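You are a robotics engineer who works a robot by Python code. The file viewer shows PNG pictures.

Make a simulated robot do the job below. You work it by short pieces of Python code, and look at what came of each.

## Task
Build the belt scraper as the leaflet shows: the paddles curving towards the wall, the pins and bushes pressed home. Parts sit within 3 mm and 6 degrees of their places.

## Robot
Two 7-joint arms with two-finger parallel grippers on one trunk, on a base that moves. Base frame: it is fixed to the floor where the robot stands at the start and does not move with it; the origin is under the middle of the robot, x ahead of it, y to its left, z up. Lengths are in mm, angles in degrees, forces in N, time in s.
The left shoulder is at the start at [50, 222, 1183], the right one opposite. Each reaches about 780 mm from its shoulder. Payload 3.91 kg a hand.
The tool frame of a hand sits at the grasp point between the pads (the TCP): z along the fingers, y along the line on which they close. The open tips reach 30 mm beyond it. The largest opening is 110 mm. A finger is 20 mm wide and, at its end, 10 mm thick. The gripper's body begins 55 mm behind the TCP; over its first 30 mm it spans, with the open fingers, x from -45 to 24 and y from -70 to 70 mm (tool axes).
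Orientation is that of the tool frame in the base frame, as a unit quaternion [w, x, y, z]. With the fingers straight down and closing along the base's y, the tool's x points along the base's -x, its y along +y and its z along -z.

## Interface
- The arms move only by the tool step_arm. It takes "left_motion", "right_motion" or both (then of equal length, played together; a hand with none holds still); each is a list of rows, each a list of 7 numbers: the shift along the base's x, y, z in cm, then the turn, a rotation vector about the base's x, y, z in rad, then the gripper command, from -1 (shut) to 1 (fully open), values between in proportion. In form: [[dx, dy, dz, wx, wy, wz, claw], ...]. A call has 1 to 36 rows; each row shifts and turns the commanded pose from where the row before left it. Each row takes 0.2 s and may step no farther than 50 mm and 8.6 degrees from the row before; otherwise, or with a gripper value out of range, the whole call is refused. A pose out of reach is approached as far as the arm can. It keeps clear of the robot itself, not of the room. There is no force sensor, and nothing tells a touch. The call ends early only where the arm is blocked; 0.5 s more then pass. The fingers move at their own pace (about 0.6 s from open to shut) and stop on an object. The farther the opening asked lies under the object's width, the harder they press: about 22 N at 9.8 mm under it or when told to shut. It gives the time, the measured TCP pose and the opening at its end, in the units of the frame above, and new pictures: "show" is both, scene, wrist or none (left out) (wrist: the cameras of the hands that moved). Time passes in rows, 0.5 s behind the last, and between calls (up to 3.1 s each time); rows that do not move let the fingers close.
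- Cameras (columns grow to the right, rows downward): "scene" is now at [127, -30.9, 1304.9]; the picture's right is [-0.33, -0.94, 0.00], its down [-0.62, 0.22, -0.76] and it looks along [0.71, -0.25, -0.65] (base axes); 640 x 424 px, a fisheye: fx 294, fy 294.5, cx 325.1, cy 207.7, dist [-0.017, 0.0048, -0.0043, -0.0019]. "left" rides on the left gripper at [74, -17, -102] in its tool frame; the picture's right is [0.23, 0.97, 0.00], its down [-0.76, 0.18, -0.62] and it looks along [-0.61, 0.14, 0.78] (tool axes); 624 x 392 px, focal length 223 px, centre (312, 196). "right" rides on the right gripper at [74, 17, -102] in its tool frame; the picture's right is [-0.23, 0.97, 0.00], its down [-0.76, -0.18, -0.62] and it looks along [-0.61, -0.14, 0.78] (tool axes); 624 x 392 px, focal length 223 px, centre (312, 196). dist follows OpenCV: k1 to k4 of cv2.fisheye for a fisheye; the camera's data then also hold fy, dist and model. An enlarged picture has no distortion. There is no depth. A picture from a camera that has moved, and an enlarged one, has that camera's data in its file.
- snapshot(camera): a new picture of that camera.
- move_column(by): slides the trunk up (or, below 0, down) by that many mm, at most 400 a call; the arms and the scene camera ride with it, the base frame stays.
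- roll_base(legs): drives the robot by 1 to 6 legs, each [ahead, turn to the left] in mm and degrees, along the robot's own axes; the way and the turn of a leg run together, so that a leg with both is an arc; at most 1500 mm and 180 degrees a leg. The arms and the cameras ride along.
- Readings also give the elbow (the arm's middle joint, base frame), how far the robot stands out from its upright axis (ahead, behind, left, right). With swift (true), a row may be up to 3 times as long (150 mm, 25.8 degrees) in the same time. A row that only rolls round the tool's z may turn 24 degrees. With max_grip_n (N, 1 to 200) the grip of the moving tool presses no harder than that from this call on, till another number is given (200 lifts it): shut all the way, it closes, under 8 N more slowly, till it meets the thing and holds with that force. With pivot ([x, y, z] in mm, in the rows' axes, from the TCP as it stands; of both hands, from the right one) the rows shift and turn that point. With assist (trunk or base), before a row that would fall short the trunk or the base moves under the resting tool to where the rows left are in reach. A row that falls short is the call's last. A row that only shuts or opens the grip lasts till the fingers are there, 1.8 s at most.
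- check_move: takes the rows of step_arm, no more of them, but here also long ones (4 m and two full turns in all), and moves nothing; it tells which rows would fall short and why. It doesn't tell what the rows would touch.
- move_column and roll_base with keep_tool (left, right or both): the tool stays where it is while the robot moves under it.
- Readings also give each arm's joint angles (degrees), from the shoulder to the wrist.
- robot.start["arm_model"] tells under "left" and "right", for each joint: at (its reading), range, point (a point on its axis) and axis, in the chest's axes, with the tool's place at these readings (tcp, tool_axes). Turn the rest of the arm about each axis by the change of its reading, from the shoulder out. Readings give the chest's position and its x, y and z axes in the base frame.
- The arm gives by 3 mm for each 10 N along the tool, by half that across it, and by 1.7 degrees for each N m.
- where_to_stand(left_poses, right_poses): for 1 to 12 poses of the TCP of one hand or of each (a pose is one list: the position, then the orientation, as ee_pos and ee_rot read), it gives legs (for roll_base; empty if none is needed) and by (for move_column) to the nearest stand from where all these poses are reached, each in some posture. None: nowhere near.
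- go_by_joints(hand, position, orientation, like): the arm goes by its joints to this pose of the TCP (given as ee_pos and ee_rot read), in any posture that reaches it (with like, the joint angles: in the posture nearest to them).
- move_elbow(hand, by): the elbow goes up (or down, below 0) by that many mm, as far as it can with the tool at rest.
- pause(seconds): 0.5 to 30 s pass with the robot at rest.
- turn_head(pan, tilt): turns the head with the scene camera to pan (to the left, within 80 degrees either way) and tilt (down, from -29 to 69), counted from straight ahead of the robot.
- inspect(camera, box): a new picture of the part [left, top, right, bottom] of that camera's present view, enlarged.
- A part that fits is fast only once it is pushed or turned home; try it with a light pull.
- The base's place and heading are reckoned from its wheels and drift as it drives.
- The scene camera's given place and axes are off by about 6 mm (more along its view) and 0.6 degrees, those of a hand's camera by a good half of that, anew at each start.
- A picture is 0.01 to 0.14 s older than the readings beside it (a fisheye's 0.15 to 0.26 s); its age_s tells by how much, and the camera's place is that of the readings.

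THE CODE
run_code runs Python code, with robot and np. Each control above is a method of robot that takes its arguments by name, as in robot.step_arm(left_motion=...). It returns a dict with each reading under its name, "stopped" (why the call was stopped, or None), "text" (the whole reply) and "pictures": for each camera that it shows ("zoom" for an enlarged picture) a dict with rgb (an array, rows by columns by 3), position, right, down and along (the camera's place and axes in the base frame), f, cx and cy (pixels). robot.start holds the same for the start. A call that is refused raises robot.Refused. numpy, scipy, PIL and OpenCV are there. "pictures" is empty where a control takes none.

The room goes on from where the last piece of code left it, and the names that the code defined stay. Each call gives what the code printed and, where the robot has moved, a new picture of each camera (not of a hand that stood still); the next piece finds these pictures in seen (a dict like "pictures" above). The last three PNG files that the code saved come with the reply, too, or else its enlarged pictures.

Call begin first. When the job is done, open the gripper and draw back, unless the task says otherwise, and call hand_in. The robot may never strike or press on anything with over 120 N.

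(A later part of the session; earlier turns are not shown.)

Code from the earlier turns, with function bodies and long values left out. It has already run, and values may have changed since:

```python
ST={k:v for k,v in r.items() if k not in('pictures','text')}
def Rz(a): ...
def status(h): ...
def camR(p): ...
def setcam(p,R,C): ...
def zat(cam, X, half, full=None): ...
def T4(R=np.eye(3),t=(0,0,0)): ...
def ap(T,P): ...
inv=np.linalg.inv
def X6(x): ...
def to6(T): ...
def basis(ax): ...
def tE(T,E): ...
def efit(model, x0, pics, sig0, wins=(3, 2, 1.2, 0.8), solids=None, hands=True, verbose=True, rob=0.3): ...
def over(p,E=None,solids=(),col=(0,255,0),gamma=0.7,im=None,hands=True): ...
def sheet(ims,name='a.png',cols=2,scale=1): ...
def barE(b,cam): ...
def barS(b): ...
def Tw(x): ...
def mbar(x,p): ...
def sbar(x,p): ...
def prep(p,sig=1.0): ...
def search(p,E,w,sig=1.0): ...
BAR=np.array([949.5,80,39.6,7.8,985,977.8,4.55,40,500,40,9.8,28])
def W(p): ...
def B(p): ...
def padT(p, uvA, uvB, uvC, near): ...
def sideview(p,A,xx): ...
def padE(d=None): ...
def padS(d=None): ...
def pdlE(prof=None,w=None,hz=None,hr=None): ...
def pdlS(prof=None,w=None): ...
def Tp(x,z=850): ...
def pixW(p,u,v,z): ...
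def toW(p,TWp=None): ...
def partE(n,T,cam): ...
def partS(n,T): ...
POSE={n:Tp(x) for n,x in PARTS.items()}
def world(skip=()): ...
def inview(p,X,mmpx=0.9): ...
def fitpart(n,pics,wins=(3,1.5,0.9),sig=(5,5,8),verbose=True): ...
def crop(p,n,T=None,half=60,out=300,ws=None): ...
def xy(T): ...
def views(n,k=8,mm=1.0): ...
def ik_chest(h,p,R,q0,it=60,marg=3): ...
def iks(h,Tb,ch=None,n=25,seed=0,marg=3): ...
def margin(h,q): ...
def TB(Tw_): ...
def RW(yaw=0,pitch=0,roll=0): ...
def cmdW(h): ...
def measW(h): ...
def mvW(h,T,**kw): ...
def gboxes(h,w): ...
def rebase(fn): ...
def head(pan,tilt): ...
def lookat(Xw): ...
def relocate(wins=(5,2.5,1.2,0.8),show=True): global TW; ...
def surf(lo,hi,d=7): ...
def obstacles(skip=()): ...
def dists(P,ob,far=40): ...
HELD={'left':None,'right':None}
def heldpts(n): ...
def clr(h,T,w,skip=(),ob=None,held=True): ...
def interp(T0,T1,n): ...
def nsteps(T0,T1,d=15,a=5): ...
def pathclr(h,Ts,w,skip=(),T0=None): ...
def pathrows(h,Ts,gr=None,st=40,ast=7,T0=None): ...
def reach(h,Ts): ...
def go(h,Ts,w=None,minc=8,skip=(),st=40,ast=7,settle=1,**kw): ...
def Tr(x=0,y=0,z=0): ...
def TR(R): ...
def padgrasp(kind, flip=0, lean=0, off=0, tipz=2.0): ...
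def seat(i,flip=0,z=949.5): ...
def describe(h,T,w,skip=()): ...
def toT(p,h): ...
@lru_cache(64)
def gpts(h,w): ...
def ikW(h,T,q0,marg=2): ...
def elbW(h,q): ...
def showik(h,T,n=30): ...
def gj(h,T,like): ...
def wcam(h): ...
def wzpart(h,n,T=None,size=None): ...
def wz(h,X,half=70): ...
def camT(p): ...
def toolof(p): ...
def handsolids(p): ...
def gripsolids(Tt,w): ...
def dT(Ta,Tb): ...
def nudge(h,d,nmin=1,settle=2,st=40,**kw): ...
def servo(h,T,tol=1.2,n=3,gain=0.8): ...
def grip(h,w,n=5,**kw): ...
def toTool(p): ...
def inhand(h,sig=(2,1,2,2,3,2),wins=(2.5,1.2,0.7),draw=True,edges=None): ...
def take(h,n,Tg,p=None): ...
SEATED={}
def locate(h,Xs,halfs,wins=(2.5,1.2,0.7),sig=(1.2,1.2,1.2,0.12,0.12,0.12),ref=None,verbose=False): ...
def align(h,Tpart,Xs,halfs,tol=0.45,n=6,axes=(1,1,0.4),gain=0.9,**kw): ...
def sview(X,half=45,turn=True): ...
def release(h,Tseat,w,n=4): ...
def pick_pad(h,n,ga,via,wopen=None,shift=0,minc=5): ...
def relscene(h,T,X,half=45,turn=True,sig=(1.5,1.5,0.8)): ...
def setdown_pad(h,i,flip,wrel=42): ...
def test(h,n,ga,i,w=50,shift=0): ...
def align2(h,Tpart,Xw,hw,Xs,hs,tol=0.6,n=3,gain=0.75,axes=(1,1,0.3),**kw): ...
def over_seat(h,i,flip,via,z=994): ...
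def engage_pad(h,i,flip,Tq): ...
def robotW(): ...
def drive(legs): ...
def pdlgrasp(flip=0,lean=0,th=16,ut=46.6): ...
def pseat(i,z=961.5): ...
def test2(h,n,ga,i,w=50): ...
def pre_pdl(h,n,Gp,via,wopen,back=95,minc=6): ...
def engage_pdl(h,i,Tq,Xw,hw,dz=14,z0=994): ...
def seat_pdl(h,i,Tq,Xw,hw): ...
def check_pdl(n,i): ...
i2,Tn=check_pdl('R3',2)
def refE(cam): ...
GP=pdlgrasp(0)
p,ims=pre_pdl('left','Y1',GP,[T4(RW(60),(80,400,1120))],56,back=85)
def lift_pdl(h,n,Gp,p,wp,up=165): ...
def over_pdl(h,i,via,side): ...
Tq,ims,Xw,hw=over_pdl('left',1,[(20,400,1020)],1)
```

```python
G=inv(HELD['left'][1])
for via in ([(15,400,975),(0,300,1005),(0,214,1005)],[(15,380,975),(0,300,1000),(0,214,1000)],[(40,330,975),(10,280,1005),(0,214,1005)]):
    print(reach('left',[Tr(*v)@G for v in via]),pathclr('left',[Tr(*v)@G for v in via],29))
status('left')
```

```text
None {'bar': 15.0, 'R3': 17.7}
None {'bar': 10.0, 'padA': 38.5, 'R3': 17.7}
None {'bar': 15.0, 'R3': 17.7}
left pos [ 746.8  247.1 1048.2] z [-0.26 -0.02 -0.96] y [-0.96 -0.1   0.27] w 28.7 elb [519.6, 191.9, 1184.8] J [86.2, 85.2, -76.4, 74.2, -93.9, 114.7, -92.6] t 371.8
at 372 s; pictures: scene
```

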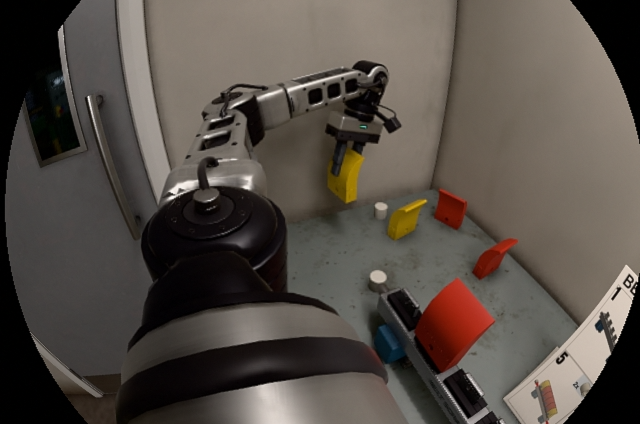

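```python
def over_pdl(h,i,via,side):
    G=inv(HELD[h][1]); y=(3.5-i)*80
    go(h,[v if v.shape==(4,4) else Tr(*v)@G for v in map(np.array,via)]+[Tr(0,side*14,0)@pseat(i,1005)@G],minc=6,st=30); go(h,Tr(0,side*4,0)@pseat(i,997)@G,minc=2,st=6); status(h)
    c=wcam(h); Xw,hw=[[0,y+0.75*(c[1]-y),985]],[150]
    Tq,ims=align2(h,pseat(i,994),Xw,hw,[0,y+0.1*(c[1]-y),1000],60,tol=0.55,n=5); return Tq,ims,Xw,hw
Tq,ims,Xw,hw=over_pdl('left',1,[(15,400,975),(0,300,1005)],1); sheet(ims[::-1])
```

```text
left pos [ 699.3  -70.1 1075.4] z [-0.28  0.02 -0.96] y [-0.96  0.05  0.28] w 28.7 elb [591.0, 163.7, 1225.4] J [112.0, 69.1, -98.4, 125.7, -62.7, 104.1, -30.6] t 375.7
scene: bench [ 0.15 -0.54  0.09] 89 part-bench [-0.65 -0.07 -0.08] 74 med 0.11 0.13
 wrist err [2.12 2.21 3.6 ] n 31 med 0.16 both [ 1.47  2.13  3.52  0.09 -0.05  0.04]
scene: bench [0.13 0.13 0.44] 83 part-bench [-0.15 -0.06  0.05] 76 med 0.14 0.11
 wrist err [0.22 0.22 0.59] n 33 med 0.09 both [ 0.07  0.16  0.64 -0.07  0.06  0.12]
at 379 s; pictures: scene, left, a.png
```

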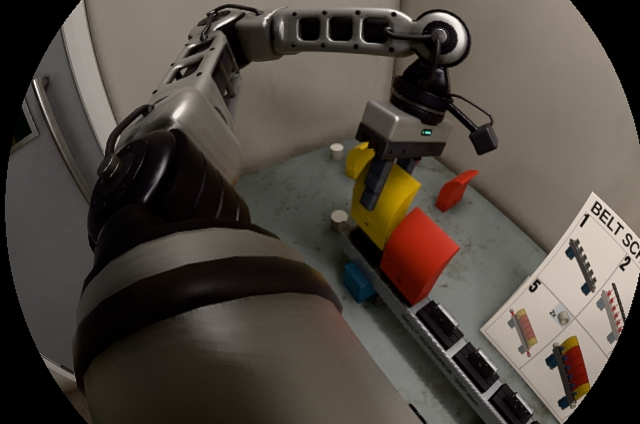

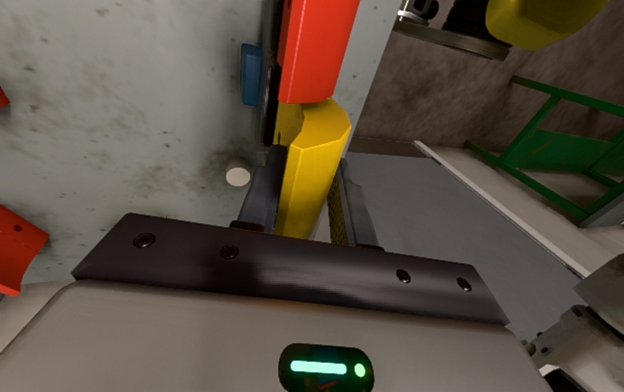

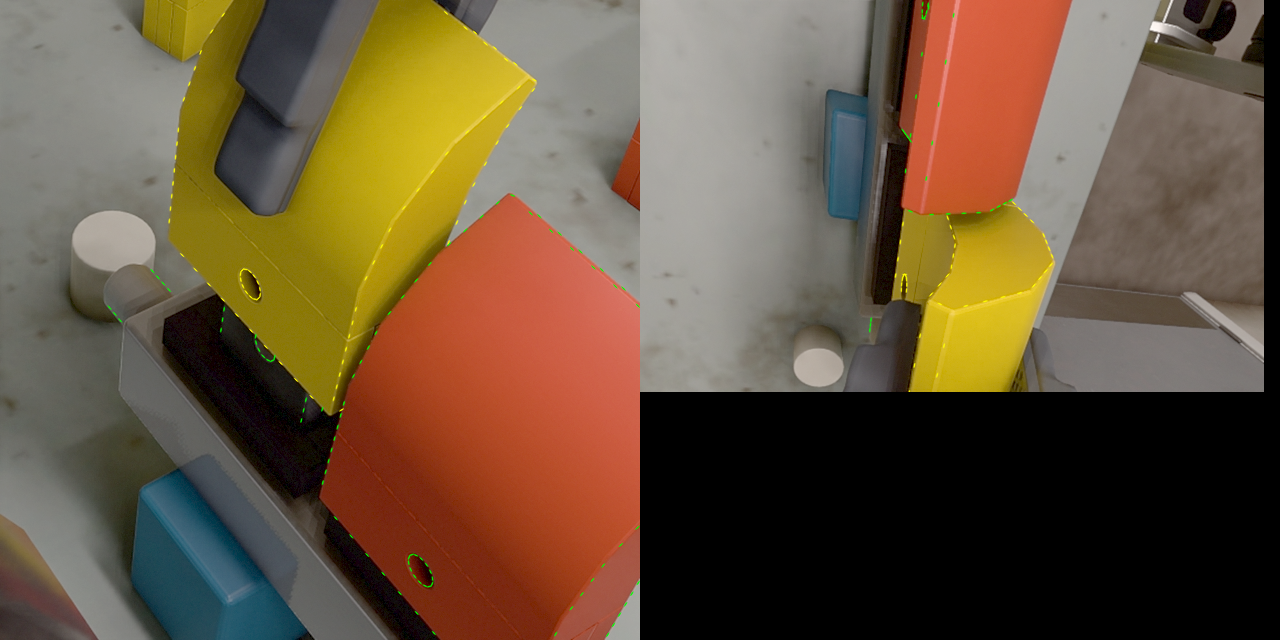

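```python
def inhand(h,sig=(2,1,2,2,3,2),wins=(2.5,1.2,0.7)):
    n,T0=HELD[h]; p=wzpart(h,n,measW(h)@T0); q=toTool(p); Ti=inv(toolof(p)); gs=gripsolids(np.eye(4),q['w'])+[ap(Ti,v) for v in world()]
    c=ap(T0,[0,0,6 if n.startswith('pad') else 60 if n[0] in 'RY' else 15])
    f=lambda x: Tr(*c)@X6(x)@Tr(*-c)@T0
    x,info=efit(lambda x,p:partE(n,f(x),p['position']),np.zeros(6),[q],sig,wins,solids=lambda x,p:gs+partS(n,f(x)),hands=False)
    HELD[h]=(n,f(x)); return over(q,partE(n,f(x),q['position']),gs+partS(n,f(x)),gamma=0.5)
def finish_pdl(h,i,Tq,Xw,hw,away=(40,0,20)):
    n=HELD[h][0]; ok,Tq,ims=engage_pdl(h,i,Tq,Xw,hw); print('engaged',ok)
    if not ok: sheet(ims); return False
    Tq,im=seat_pdl(h,i,Tq,Xw,hw)
    if dT(Tq,pseat(i))[2]>1.5: sheet([im]); print('not down'); return False
    print(release(h,pseat(i),48)); mvW(h,cmdW(h)@Tr(z=-72),st=12); go(h,Tr(*away)@cmdW(h),minc=5)
    i2,Tn=check_pdl(n,i); POSE[n]=Tn; SEATED[n]=i; sheet([im,i2]); return True
finish_pdl('left',1,Tq,Xw,hw,away=(60,20,-10))
```

```text
fit [ 0.03 -0.08  0.12  0.13  0.18 -0.05] n 48 med 0.09 inl 0.98 sd [0.28 0.13 0.64 0.15 0.28 0.31]
scene: bench [-0.08 -0.04  0.84] 58 part-bench [-0.55 -0.02  0.2 ] 78 med 0.12 0.13
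slip [ 0.18 -0.19 -0.14 -0.16 -0.13  0.1 ] err [ 0.14  0.42  0.8  -0.16 -0.02  0.16]
engaged True
scene: bench [0.05 0.03 0.74] 57 part-bench [-0.32 -0.15  0.63] 73 med 0.10 0.10
near seat [ 0.26  0.44  1.09 -0.26  0.08  0.13]
scene: bench [ 0.02 -0.01  0.72] 57 part-bench [-0.13 -0.07  0.49] 70 med 0.08 0.08
seated [ 0.35  0.58 -0.32 -0.17 -0.01  0.23]
47.9
Y1 on 1 off [ 0.11  0.47  0.02 -0.1   0.44  0.29] bench [0.2  0.31 0.44] 59 90 0.0835475104221054
at 391 s; pictures: scene, left, a.png
```

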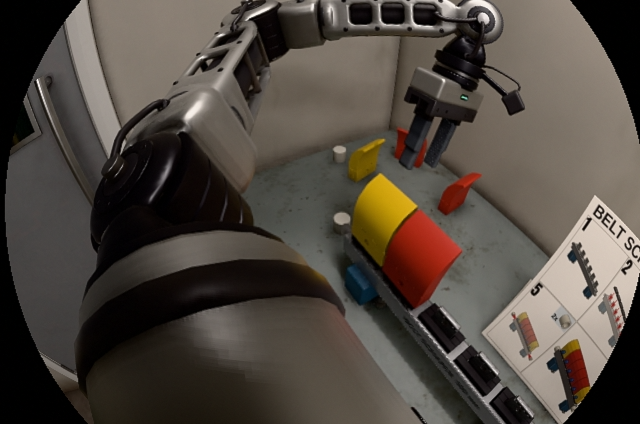

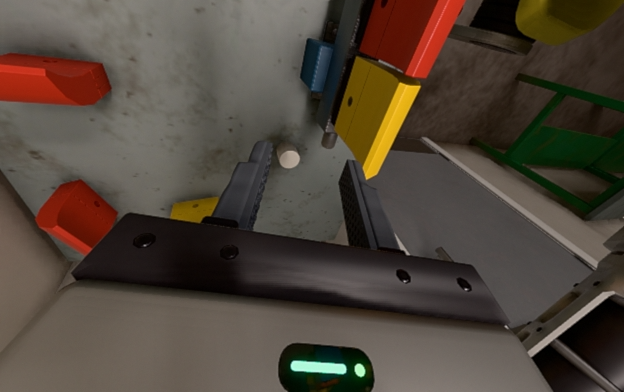

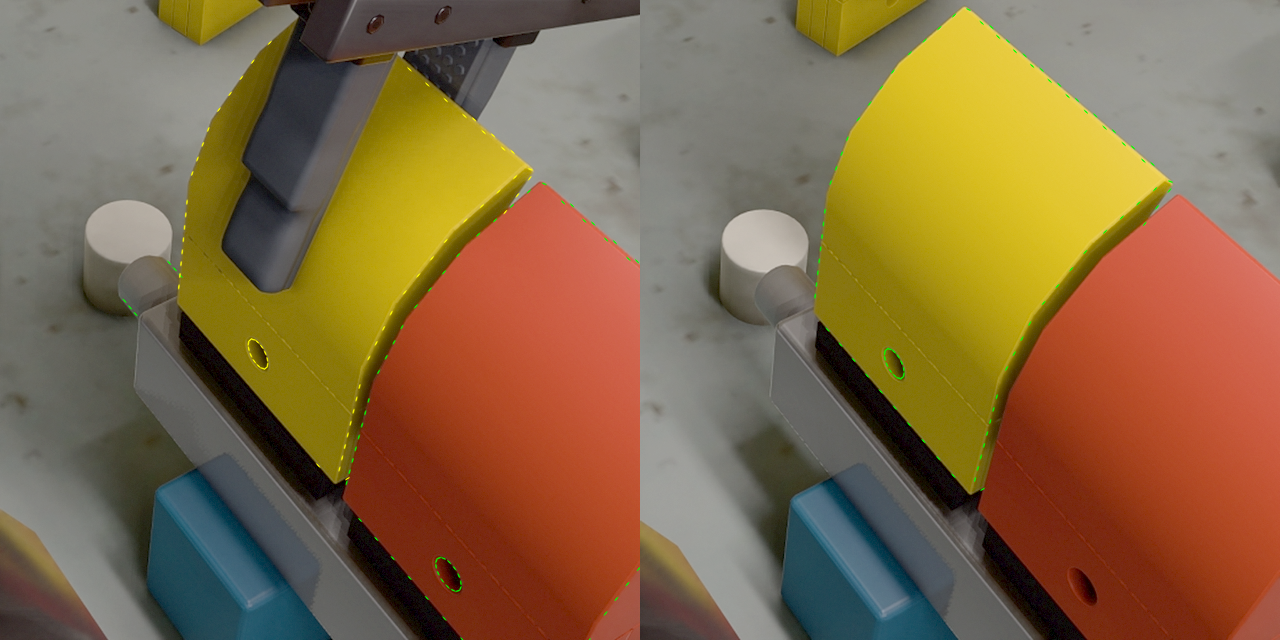

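```python
s=lookat([250,250,900])
p,ims=pre_pdl('left','R2',GP,[T4(RW(35),(220,240,1070))],56,back=85); status('left')
ims+=lift_pdl('left','R2',GP,p,29,up=110)
Tq,i2,Xw,hw=over_pdl('left',3,[Tr(180,140,985)@TR(Rz(-45))@inv(HELD['left'][1]),(80,26,1005)],-1); sheet([i2[1],np.vstack([ims[-1],i2[0]])])
```

```text
fit [299.71 255.48 -86.35] n 103 med 0.21 inl 0.97 sd [0.1  0.08 0.2 ]
own clearance 11.2
fit [299.35 255.41 -86.22] n 94 med 0.15 inl 0.91 sd [0.11 0.08 0.18]
fit [298.92 255.93 -86.02] n 84 med 0.16 inl 0.93 sd [0.12 0.09 0.19]
at grasp [-0.49  1.45 -2.23 -0.06 -0.07 -0.35]
fit [299.33 256.34 -86.41] n 87 med 0.12 inl 0.99 sd [0.12 0.09 0.18]
at grasp [-0.19 -1.79  1.78  0.12  0.1   0.44]
fit [299.52 256.46 -86.21] n 87 med 0.14 inl 0.98 sd [0.11 0.09 0.19]
at grasp [0.96 0.4  0.27 0.11 0.1  0.2 ]
left pos [992.7 -40.9 927.5] z [-0.01  0.28 -0.96] y [-0.02  0.96  0.28] w 56.0 elb [731.8, 15.1, 1168.6] J [87.3, 29.7, -102.3, 53.9, -98.0, 85.5, -150.1] t 399.1
grip 28.9
fit [ 0.02 -0.51 -0.11  0.44 -0.13  0.4 ] n 67 med 0.12 inl 0.96 sd [0.24 0.14 0.78 0.17 0.21 0.3 ]
28.8
fit [-0.04 -0.01  0.04 -0.08 -0.08  0.07] n 67 med 0.13 inl 0.97 sd [0.25 0.15 0.8  0.17 0.21 0.3 ]
in hand vs plan [ 0.87 -0.73 -0.21  0.08 -0.37 -0.5 ]
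left pos [ 689.2 -236.9 1074.7] z [-0.29  0.01 -0.96] y [-0.96  0.04  0.29] w 28.8 elb [701.1, 44.2, 1273.7] J [110.9, 36.1, -97.3, 120.4, -56.4, 88.2, -7.5] t 408.6
scene: bench [-0.94 -0.58  0.31] 78 part-bench [-0.05 -0.21 -0.4 ] 82 med 0.20 0.09
 wrist err [ 1.82 -5.65  2.45] n 19 med 0.06 both [ 1.77 -5.86  2.05  0.1   0.21  0.07]
scene: bench [-0.23  0.24  0.95] 62 part-bench [-0.06  0.35  0.16] 35 med 0.20 0.17
 wrist err [-0.14  2.03  2.72] n 11 med 0.32 both [-0.2   2.38  2.88 -0.3  -0.03  0.04]
scene: bench [-0.32  0.19  1.3 ] 64 part-bench [-0.42 -1.4  -0.06] 56 med 0.18 0.18
 wrist err [ 0.68 -1.47 -1.15] n 16 med 0.29 both [ 0.26 -2.87 -1.21  0.19  0.17  0.02]
scene: bench [-0.27  0.2   1.17] 59 part-bench [ 0.94 -1.13 -0.36] 81 med 0.18 0.14
 wrist err [-0.7   0.07 -0.16] n 11 med 0.18 both [ 0.24 -1.06 -0.52  0.1   0.2   0.03]
scene: bench [-0.28  0.19  1.11] 59 part-bench [0.18 0.64 0.12] 42 med 0.23 0.22
 wrist err [ 0.76  2.38 -0.65] n 12 med 0.19 both [ 0.94  3.02 -0.54  0.05 -0.47  0.08]
scene: bench [-0.29  0.2   1.26] 65 part-bench [-0.61 -1.72 -0.74] 81 med 0.20 0.14
 wrist err [ 0.21 -1.2   1.49] n 11 med 0.15 both [-0.4  -2.92  0.75 -0.33 -0.16 -0.  ]
at 418 s; pictures: scene, left, a.png
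```

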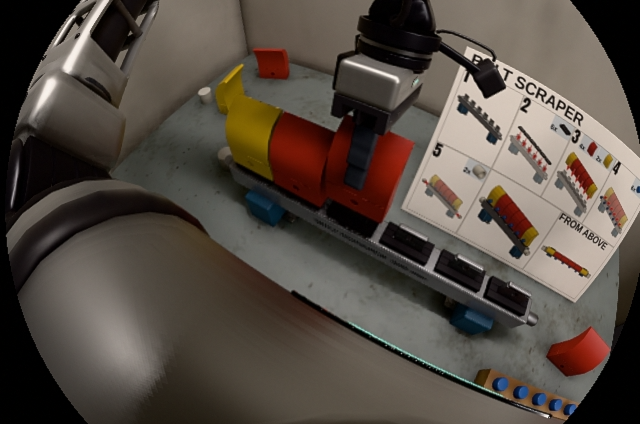

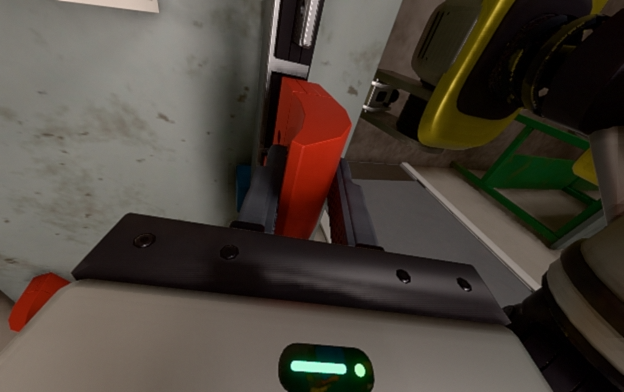

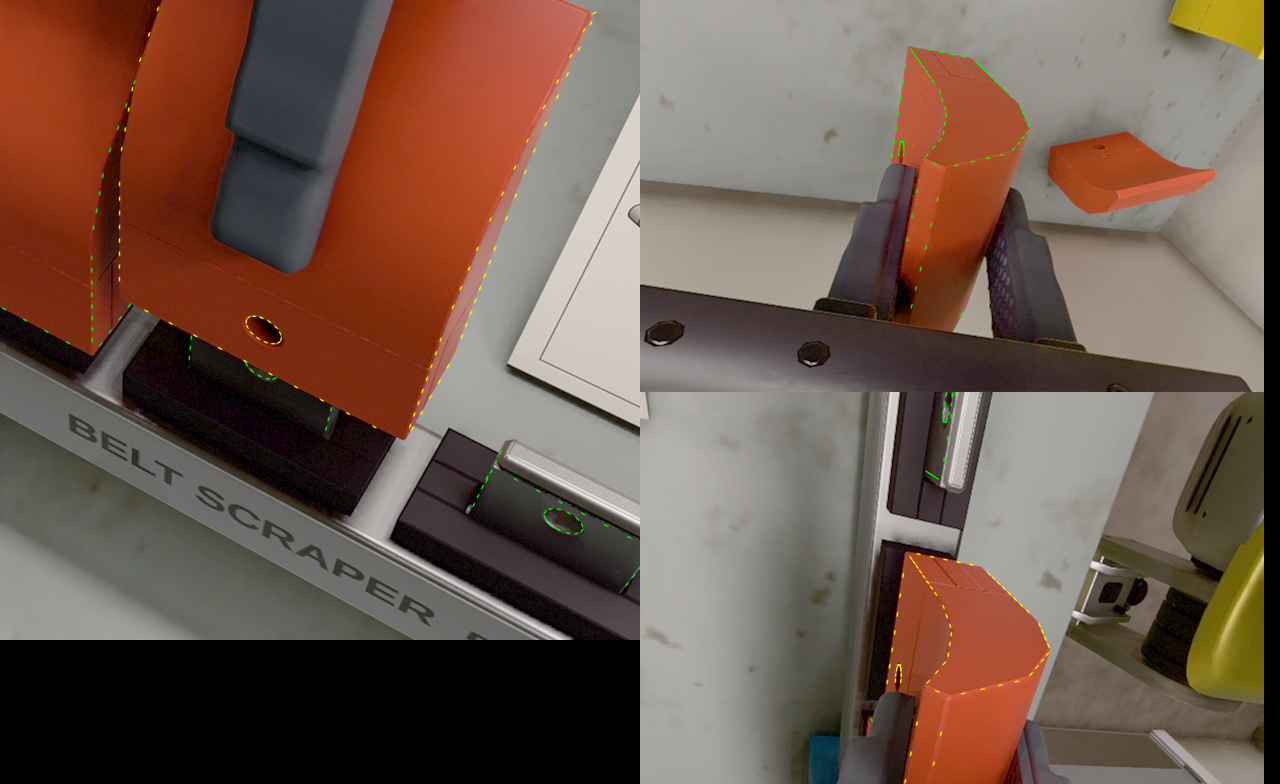

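```python
def mfit(model,starts,pics,sig,wins,solids,**kw):
    best=None
    for x0 in starts:
        x,info=efit(model,x0,pics,sig,wins,solids=solids,verbose=False,**kw); sc=info['inl']*info['n']
        if best is None or sc>best[0]+1: best=(sc,x,info)
    return best[1],best[2]
def relscene(h,T,X,half=45,turn=True,sig=(1.5,1.5,0.8)):
    p=sview(X,half,turn); n=HELD[h][0]; Tq=T@HELD[h][1]; ws=world(); hs=partS(n,Tq); RE=refE(p['position']); PE=partE(n,Tq,p['position'])
    xb,ib=efit(lambda x,p:RE+np.r_[x,0,0,0],np.zeros(3),[p],(1.5,1.5,1.5),(2.0,1.2,0.7),solids=lambda x,p:[v+x for v in ws]+hs,verbose=False)
    xp,ip=mfit(lambda x,p:PE+np.r_[x,0,0,0],[xb+d for d in([0,0,0],[0,1.6,0],[0,-1.6,0],[1.5,0,0],[-1.5,0,0])],[p],(1.5,1.5,sig[2]),(1.5,0.7),lambda x,p:[v+xb for v in ws]+[v+x for v in hs])
    so=[v+xb for v in ws]+[v+xp for v in hs]
    im=over(p,tE(Tr(*xb),RE),so,gamma=0.55); im=over(p,PE+np.r_[xp,0,0,0],so,col=(255,255,0),im=im)
    print('scene: bench',xb,ib['n'],'part-bench',xp-xb,ip['n'],'inl %.2f %.2f'%(ib['inl'],ip['inl']))
    return Tr(*(xp-xb))@Tq,im
PADREF=[]
s=lookat([0,-80,960]); ps=[toW(zat('scene',B([0,y,965]),55,s)) for y in(10,-150)]; hs=partS('R2',measW('left')@HELD['left'][1]); ws=world()
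xb,ib=efit(lambda x,p:tE(Tr(*x),refE(p['position'])),np.zeros(3),ps,(1.5,1.5,1.5),(2,1.2,0.7),solids=lambda x,p:[v+x for v in ws]+hs)
ps=[setcam(p,camR(p),p['position']-xb) for p in ps]
for n in('padC','padD','padE','padF'):
    wo=world((n,))+hs; x,info=efit(lambda x,p:partE(n,Tp(x,949.5),None),xy(POSE[n]),ps,(0.8,0.8,1.5),(1.5,0.8),solids=lambda x,p:wo+partS(n,Tp(x,949.5))); POSE[n]=Tp(x,949.5); PADREF.append(n)
def refE(cam):
    return np.vstack([barE(BAR,cam)]+[partE(n,POSE[n],cam) for n in list(SEATED)+PADREF])
Tq,ims=align2('left',pseat(3,994),Xw,hw,[0,35,1000],60,tol=0.55,n=5,gain=0.45); sheet(ims[::-1])
```

```text
fit [ 0.04 -0.26  0.54] n 106 med 0.18 inl 0.93 sd [0.16 0.08 0.29]
fit [  0.2   39.45 180.06] n 47 med 0.06 inl 0.85 sd [0.19 0.12 0.49]
fit [ -0.06 -39.57 179.9 ] n 30 med 0.08 inl 0.97 sd [0.17 0.16 0.56]
fit [   0.49 -120.3     0.09] n 49 med 0.11 inl 0.88 sd [0.15 0.11 0.42]
fit [  -0.43 -200.04  179.85] n 40 med 0.11 inl 0.97 sd [0.14 0.15 0.46]
scene: bench [-0.32  0.75  1.49] 135 part-bench [-0.84 -0.22 -0.46] 82 inl 0.90 0.96
 wrist err [ 0.38 -2.71  1.05] n 86 med 0.21 both [-0.45 -2.92  0.59 -0.37 -0.19  0.07]
scene: bench [-0.21  0.19  1.2 ] 133 part-bench [-0.56 -0.16 -0.34] 83 inl 0.90 0.96
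 wrist err [ 0.41 -0.9   0.12] n 80 med 0.19 both [-0.15 -1.06 -0.22  0.14  0.11  0.05]
scene: bench [-0.17  0.19  1.14] 134 part-bench [-0.59 -0.1  -0.35] 83 inl 0.92 0.96
 wrist err [ 0.41 -0.95  0.19] n 82 med 0.20 both [-0.18 -1.05 -0.16  0.13  0.1   0.04]
scene: bench [-0.2   0.19  1.15] 133 part-bench [-0.35 -0.28 -0.16] 83 inl 0.92 0.96
 wrist err [ 0.64  0.03 -0.46] n 82 med 0.25 both [ 0.28 -0.24 -0.62  0.11  0.13  0.04]
at 427 s; pictures: scene, a.png
```

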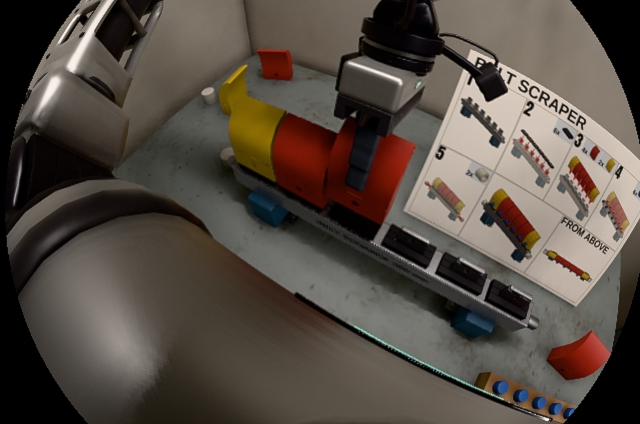

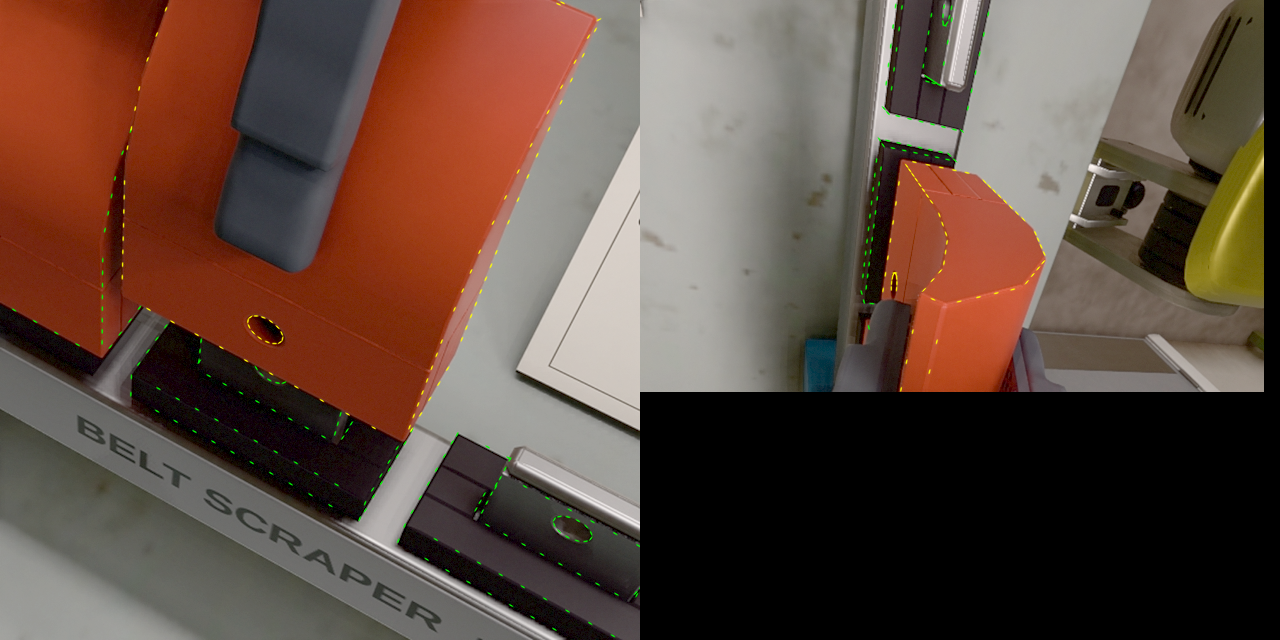

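```python
align2.__defaults__=(0.6,3,0.5,(1,1,0.3))
finish_pdl('left',3,Tq,Xw,hw,away=(50,60,0))
```

```text
fit [ 0.11 -0.26  0.5   0.   -0.   -0.07] n 69 med 0.13 inl 0.99 sd [0.23 0.13 0.67 0.15 0.19 0.27]
scene: bench [0.16 0.44 0.65] 109 part-bench [-0.37 -0.04  0.  ] 86 inl 0.92 0.99
slip [ 0.11 -0.08 -0.55  0.02 -0.    0.07] err [0.05 0.17 0.51 0.16 0.07 0.14]
engaged True
scene: bench [0.31 0.5  0.46] 104 part-bench [-0.57 -0.18  0.1 ] 89 inl 0.93 0.98
near seat [ 0.35 -0.88  2.45 -0.14  0.09 -0.04]
scene: bench [0.36 0.46 0.34] 100 part-bench [-1.01 -1.65 -0.32] 89 inl 0.93 0.97
seated [ 0.29  0.34  0.11 -0.32  0.09 -0.01]
47.9
R2 on 3 off [ 0.28  0.49 -0.05  0.04  0.36  0.34] bench [0.11 0.25 0.52] 99 102 0.06332668243277254
at 439 s; pictures: scene, left, a.png
```

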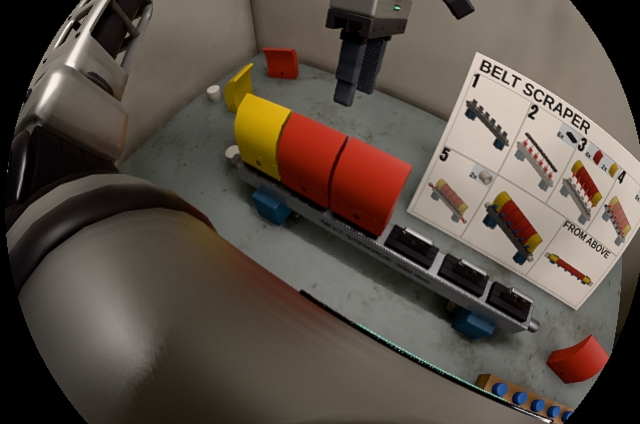

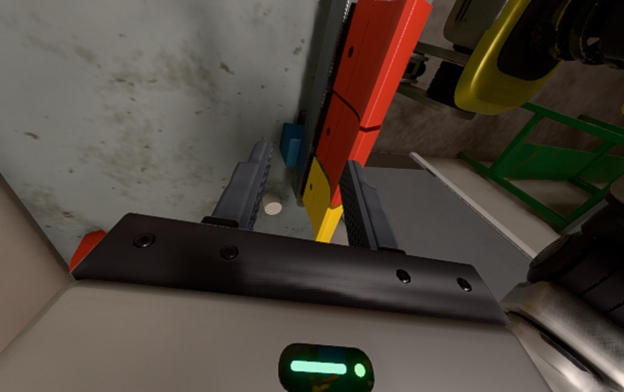

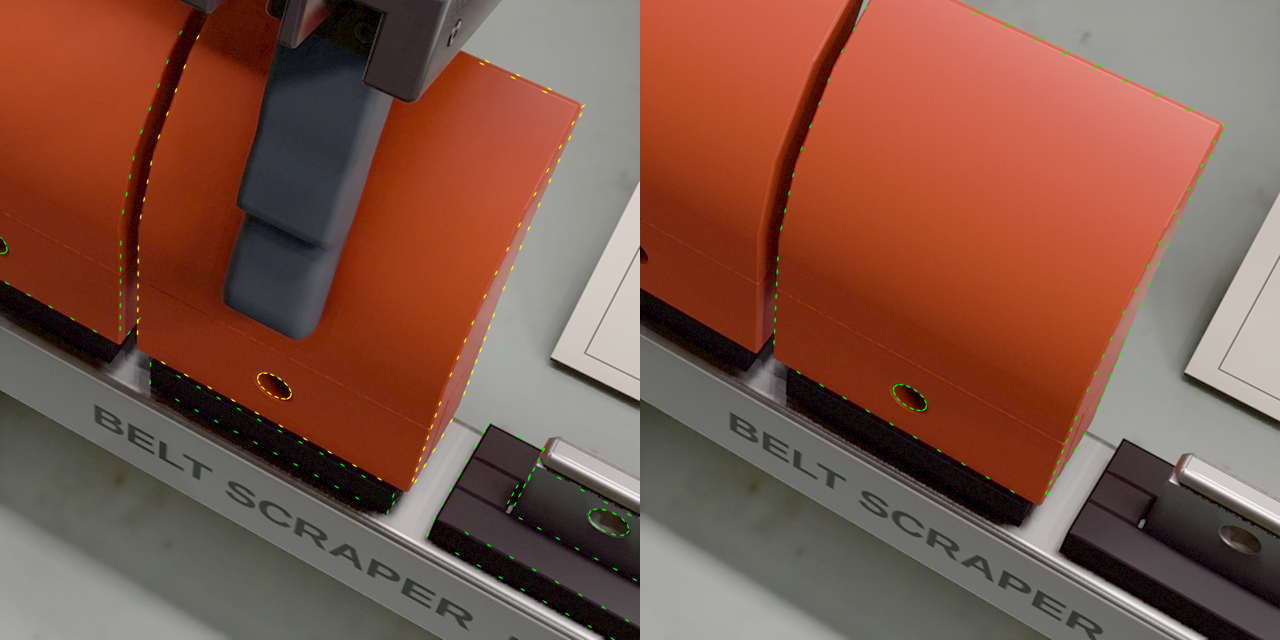

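```python
s=lookat([300,400,900])
p,ims=pre_pdl('left','R1',GP,[T4(RW(180),(190,240,1100)),T4(RW(270),(260,380,1060))],56,back=85); status('left')
ims+=lift_pdl('left','R1',GP,p,29,up=60); sheet(ims)
G=inv(HELD['left'][1]); via=[Tr(300,340,950)@TR(Rz(170))@G,Tr(200,200,975)@TR(Rz(90))@G,Tr(120,60,995)@TR(Rz(20))@G,Tr(70,-54,1005)@G,Tr(0,-54,1005)@G]
print(reach('left',via),pathclr('left',via,29))
```

```text
fit [ 329.32  443.81 -158.52] n 101 med 0.13 inl 0.97 sd [0.09 0.09 0.17]
own clearance 9.4
fit [ 329.8   443.95 -158.36] n 93 med 0.12 inl 0.89 sd [0.1  0.1  0.17]
fit [ 329.06  444.68 -158.38] n 86 med 0.10 inl 0.92 sd [0.1  0.1  0.17]
at grasp [ 0.48 -0.38  0.61  0.11  0.08  0.25]
left pos [1023.5  150.2  927.6] z [ 0.26  0.09 -0.96] y [0.91 0.31 0.27] w 55.6 elb [698.1, 81.0, 1175.1] J [90.0, 43.6, -114.6, 36.0, -73.6, 60.3, 103.2] t 449.2
grip 28.9
fit [ 0.14 -0.5   0.23  0.74 -0.18  0.11] n 67 med 0.07 inl 0.97 sd [0.24 0.14 0.8  0.16 0.2  0.28]
28.9
fit [-0.07 -0.02 -0.09 -0.03 -0.1   0.08] n 66 med 0.09 inl 1.00 sd [0.24 0.14 0.78 0.16 0.2  0.28]
in hand vs plan [ 1.06 -0.17 -0.77  0.22 -0.7  -0.26]
None {'R2': 18.5, 'bar': 15.0}
at 454 s; pictures: scene, left, a.png
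```

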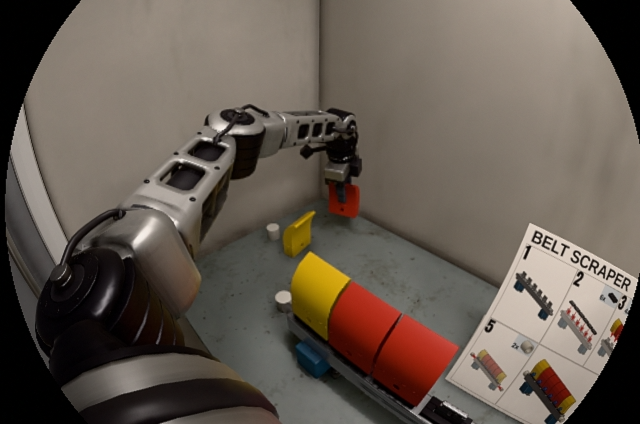

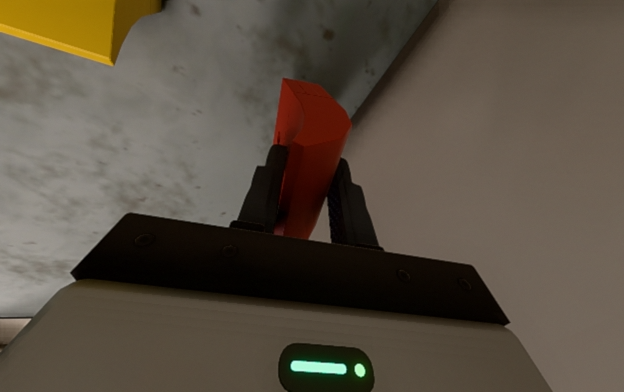

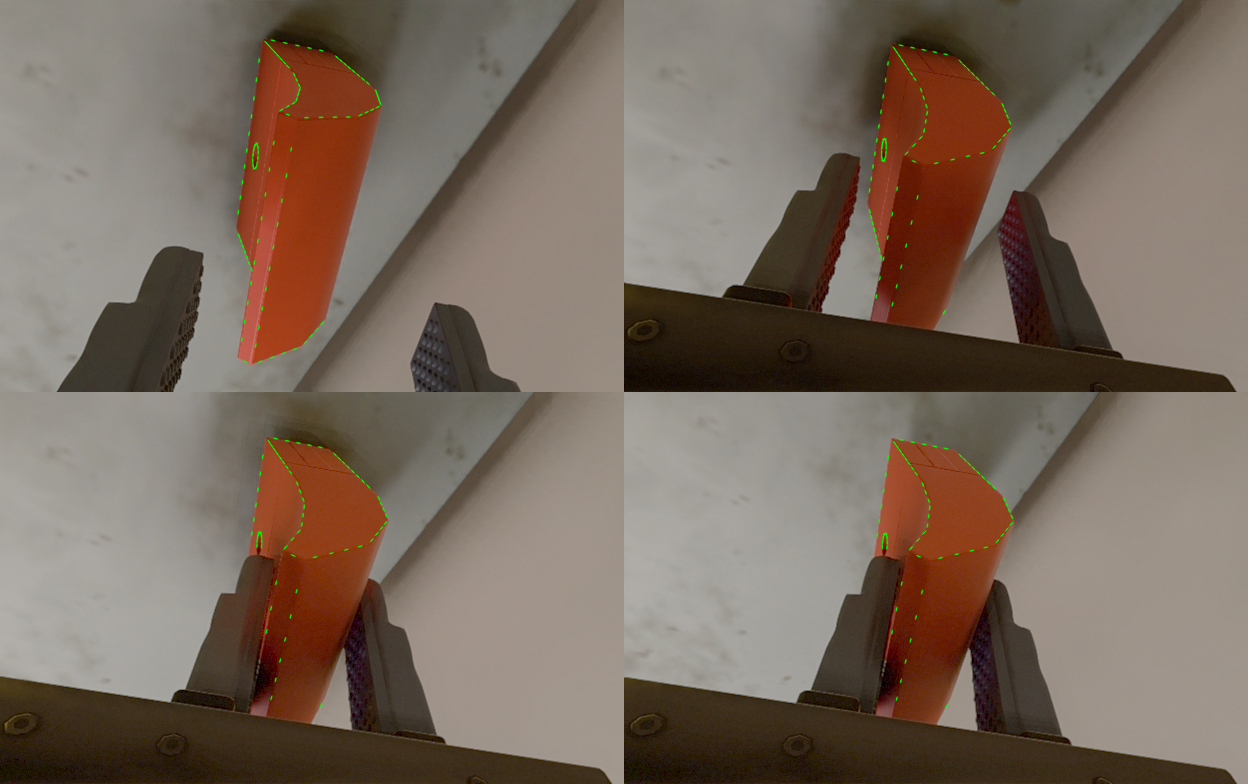

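```python
Tq,i2,Xw,hw=over_pdl('left',4,via[:-1],-1)
finish_pdl('left',4,Tq,Xw,hw,away=(50,90,0))
```

```text
left pos [ 684.9 -316.2 1075.1] z [-0.29  0.   -0.96] y [-0.96  0.05  0.29] w 28.9 elb [736.5, -31.9, 1270.3] J [107.0, 20.4, -93.4, 111.5, -57.6, 86.2, -0.4] t 461.9
scene: bench [-0.62 -0.32  0.14] 167 part-bench [-0.49 -0.51 -0.21] 59 inl 0.94 0.98
 wrist err [ 1.68 -5.9   2.2 ] n 83 med 0.13 both [ 1.19 -6.42  1.98 -0.29 -0.15  0.15]
scene: bench [-0.1   0.33  0.66] 168 part-bench [-0.15 -0.16 -0.16] 58 inl 0.88 0.98
 wrist err [ 0.26 -4.25  2.42] n 90 med 0.15 both [ 0.11 -4.41  2.26 -0.15 -0.18  0.19]
scene: bench [-0.07  0.28  0.65] 145 part-bench [ 0.22 -2.5   0.16] 59 inl 0.85 0.98
 wrist err [-0.33  1.1  -0.08] n 76 med 0.16 both [-0.11 -1.39  0.08  0.1   0.18 -0.16]
scene: bench [-0.04  0.28  0.66] 144 part-bench [ 1.3  -0.43  0.03] 59 inl 0.87 0.98
 wrist err [-1.84 -0.07  0.95] n 89 med 0.23 both [-0.54 -0.5   0.98 -0.01  0.24 -0.05]
scene: bench [-0.    0.28  0.62] 144 part-bench [ 1.35 -0.32  0.04] 59 inl 0.84 0.98
 wrist err [-1.88 -0.17  0.91] n 88 med 0.26 both [-0.53 -0.49  0.95  0.    0.24 -0.02]
scene: bench [-0.09  0.28  0.68] 152 part-bench [-0.22 -0.14 -0.23] 59 inl 0.84 0.98
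 wrist err [-0.18 -0.35  0.56] n 90 med 0.14 both [-0.4  -0.49  0.33  0.02  0.12 -0.11]
fit [ 0.1  -0.31  0.23 -0.08 -0.18  0.17] n 67 med 0.09 inl 1.00 sd [0.22 0.14 0.67 0.15 0.19 0.29]
scene: bench [0.03 0.41 0.98] 109 part-bench [-0.36 -0.11 -0.4 ] 59 inl 0.87 1.00
slip [ 0.15  0.03 -0.31  0.12  0.08 -0.21] err [ 0.23  0.51 -0.38  0.24  0.17 -0.36]
engaged True
scene: bench [0.13 0.45 0.75] 94 part-bench [-1.05 -0.44 -0.9 ] 63 inl 0.90 0.95
near seat [ 0.41  0.68  1.13  0.02  0.24 -0.24]
scene: bench [-0.14  0.38  0.96] 92 part-bench [-0.57 -1.07 -0.34] 64 inl 0.92 0.95
seated [ 0.55  0.73 -0.04  0.27  0.02 -0.33]
47.7
R1 on 4 off [ 0.51  0.66 -0.19  0.01  0.16 -0.18] bench [0.03 0.61 0.75] 111 83 0.06359587148833698
at 484 s; pictures: scene, left, a.png
```

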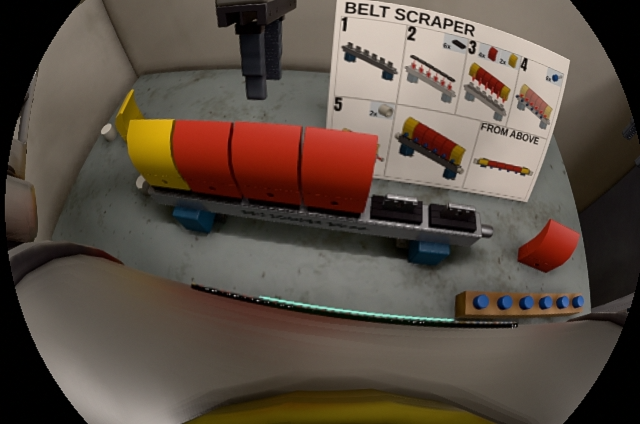

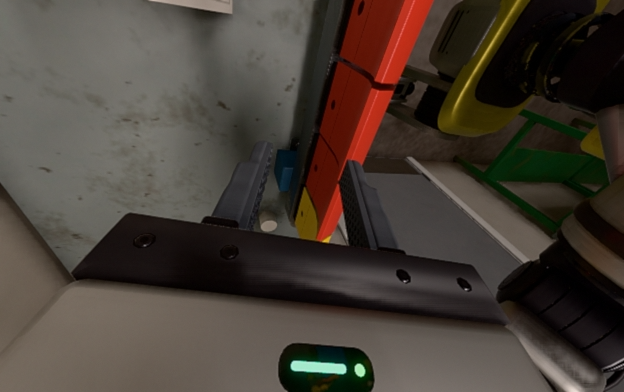

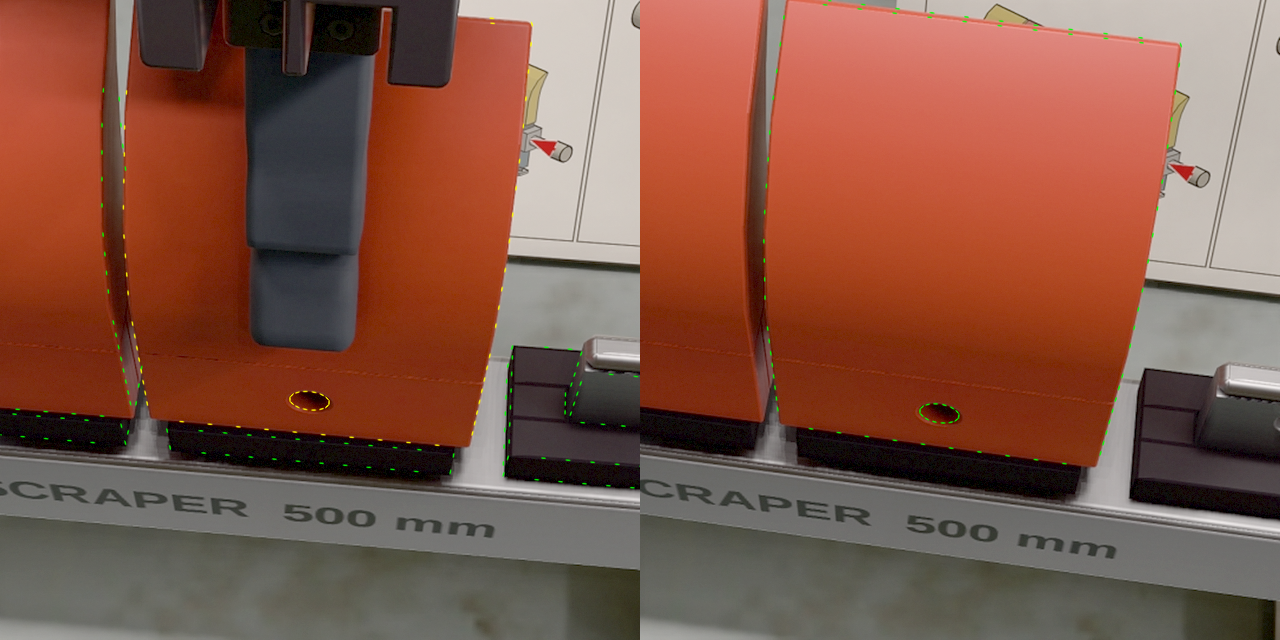

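```python
go('left',T4(RW(45),(160,300,1110)))
GP1=pdlgrasp(1); s=lookat([0,-400,900]); status('right')
p,ims=pre_pdl('right','R4',GP1,[],56,back=85); status('right')
ims+=lift_pdl('right','R4',GP1,p,29,up=120); sheet(ims)
G=inv(HELD['right'][1]); via=[Tr(10,-330,1005)@G,Tr(0,-134,1005)@G]
print(reach('right',via),pathclr('right',via,29))
```

```text
right pos [ 722.  -744.1 1148.5] z [ 0. -0. -1.] y [ 1.   -0.05  0.  ] w 42.1 elb [478.0, -839.7, 1217.9] J [120.3, 81.0, -93.5, 106.9, -77.2, 113.7, -62.0] t 488.3
fit [  -8.35 -423.23  -14.37] n 102 med 0.12 inl 0.99 sd [0.08 0.09 0.17]
own clearance 9.4
fit [  -8.14 -422.65  -14.61] n 93 med 0.11 inl 0.98 sd [0.09 0.1  0.17]
fit [  -8.39 -422.98  -14.87] n 81 med 0.14 inl 0.95 sd [0.1  0.11 0.18]
at grasp [-0.42 -0.7  -2.6   0.04 -0.09  0.04]
fit [  -8.59 -422.99  -14.57] n 85 med 0.11 inl 0.98 sd [0.09 0.1  0.17]
at grasp [ 0.56  0.05  1.04  0.06 -0.04 -0.19]
right pos [ 654.2 -697.2  927.7] z [-0.26  0.09 -0.96] y [ 0.92 -0.29 -0.28] w 56.1 elb [454.4, -838.8, 1181.4] J [92.4, 86.6, -108.1, 119.9, -85.8, 87.0, -42.8] t 492.8
grip 29.0
fit [ 0.01  0.39  0.35 -0.29  0.17 -0.35] n 65 med 0.08 inl 1.00 sd [0.26 0.15 0.83 0.16 0.19 0.3 ]
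28.9
fit [ 0.07  0.07 -0.22  0.08 -0.02 -0.04] n 65 med 0.08 inl 1.00 sd [0.27 0.15 0.85 0.15 0.2  0.3 ]
in hand vs plan [ 0.31  0.04 -1.36  0.26 -0.21  0.34]
None {'bar': 15.0, 'R1': 18.8}
at 498 s; pictures: scene, right, left, a.png
```

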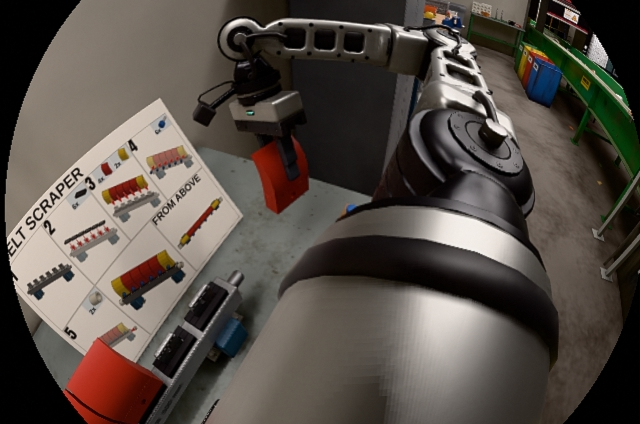

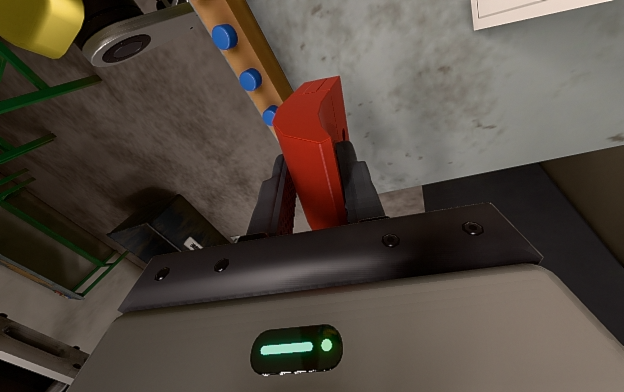

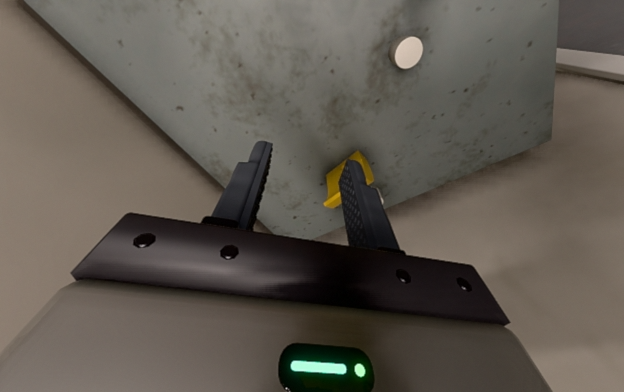

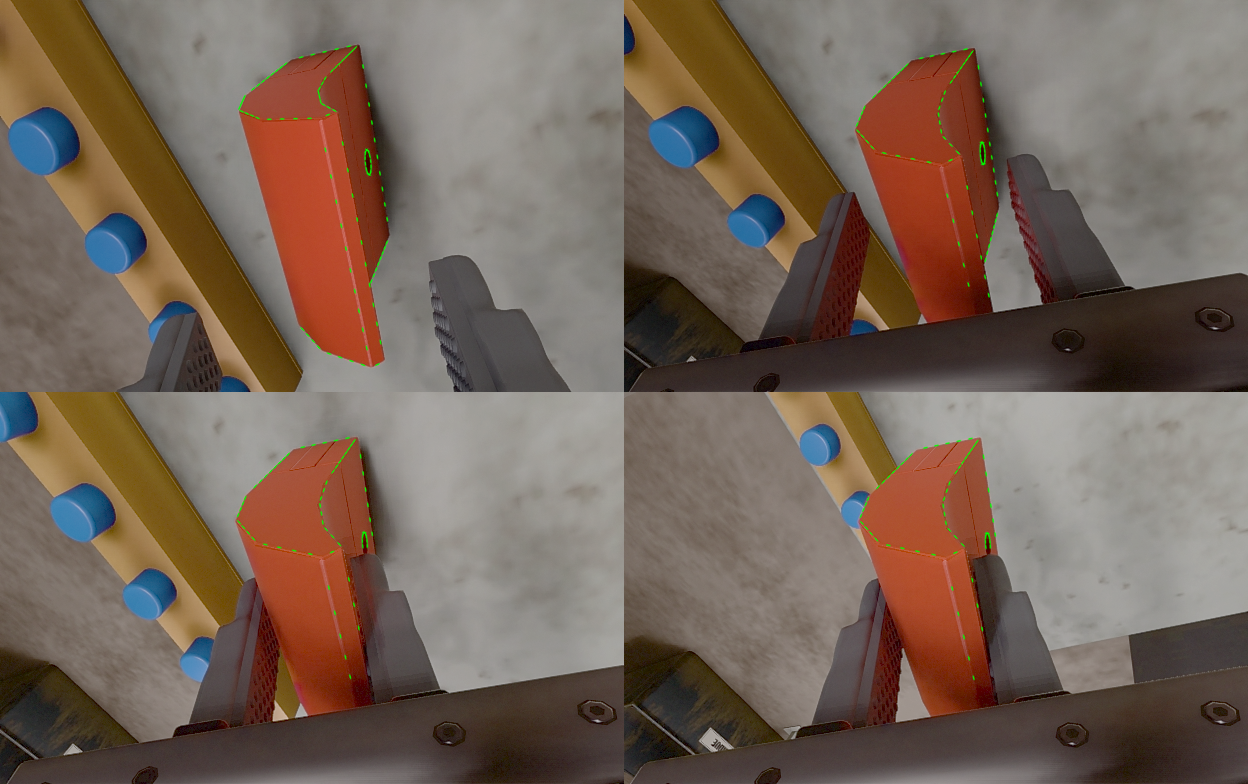

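```python
Tq,i2,Xw,hw=over_pdl('right',5,via[:-1],-1)
finish_pdl('right',5,Tq,Xw,hw,away=(20,-80,0))
```

```text
right pos [ 681.2 -398.3 1076.4] z [-0.28  0.01 -0.96] y [ 0.96 -0.06 -0.28] w 28.9 elb [686.4, -683.6, 1260.8] J [106.3, 29.2, -92.2, 117.1, -58.3, 89.6, -2.5] t 501.4
scene: bench [ 0.24  1.04 -0.1 ] 176 part-bench [0.37 0.42 0.38] 74 inl 0.88 0.96
 wrist err [ 0.21 -5.53  3.81] n 68 med 0.15 both [ 0.57 -5.12  4.19 -0.02  0.2  -0.09]
scene: bench [0.55 0.42 0.04] 172 part-bench [-0.35  0.13  0.27] 77 inl 0.89 0.96
 wrist err [ 0.02 -2.4   2.4 ] n 69 med 0.18 both [-0.33 -2.27  2.67 -0.07  0.22 -0.12]
scene: bench [0.49 0.43 0.15] 170 part-bench [-0.12  0.3   0.35] 78 inl 0.88 0.99
 wrist err [ 0.83 -1.73  0.8 ] n 66 med 0.14 both [ 0.71 -1.43  1.15 -0.18 -0.31 -0.16]
scene: bench [0.45 0.43 0.25] 168 part-bench [-0.18  0.04  0.32] 78 inl 0.90 0.99
 wrist err [ 0.02 -0.18  0.56] n 70 med 0.17 both [-0.16 -0.14  0.88 -0.09  0.12  0.03]
fit [ 0.14  0.06 -0.09 -0.14  0.17  0.05] n 46 med 0.09 inl 1.00 sd [0.28 0.15 0.7  0.15 0.28 0.37]
scene: bench [0.43 0.36 0.07] 132 part-bench [-0.42  0.15  0.91] 84 inl 0.92 1.00
slip [ 0.24  0.3   0.07  0.15 -0.14 -0.1 ] err [-0.26 -0.27 -0.74  0.12 -0.01 -0.13]
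engaged True
scene: bench [0.45 0.36 0.04] 125 part-bench [-0.6  -0.07  0.66] 87 inl 0.90 1.00
near seat [-0.21  0.25  2.43  0.1   0.04 -0.07]
scene: bench [ 0.82  0.4  -0.1 ] 116 part-bench [-0.84  0.06  0.61] 87 inl 0.95 0.98
seated [-0.73 -0.18  0.22  0.19  0.05 -0.16]
47.8
R4 on 5 off [-0.73 -0.34  0.41  0.04  0.34 -0.15] bench [ 0.95  0.35 -0.29] 124 101 0.050957266492157594
at 521 s; pictures: scene, right, a.png
```

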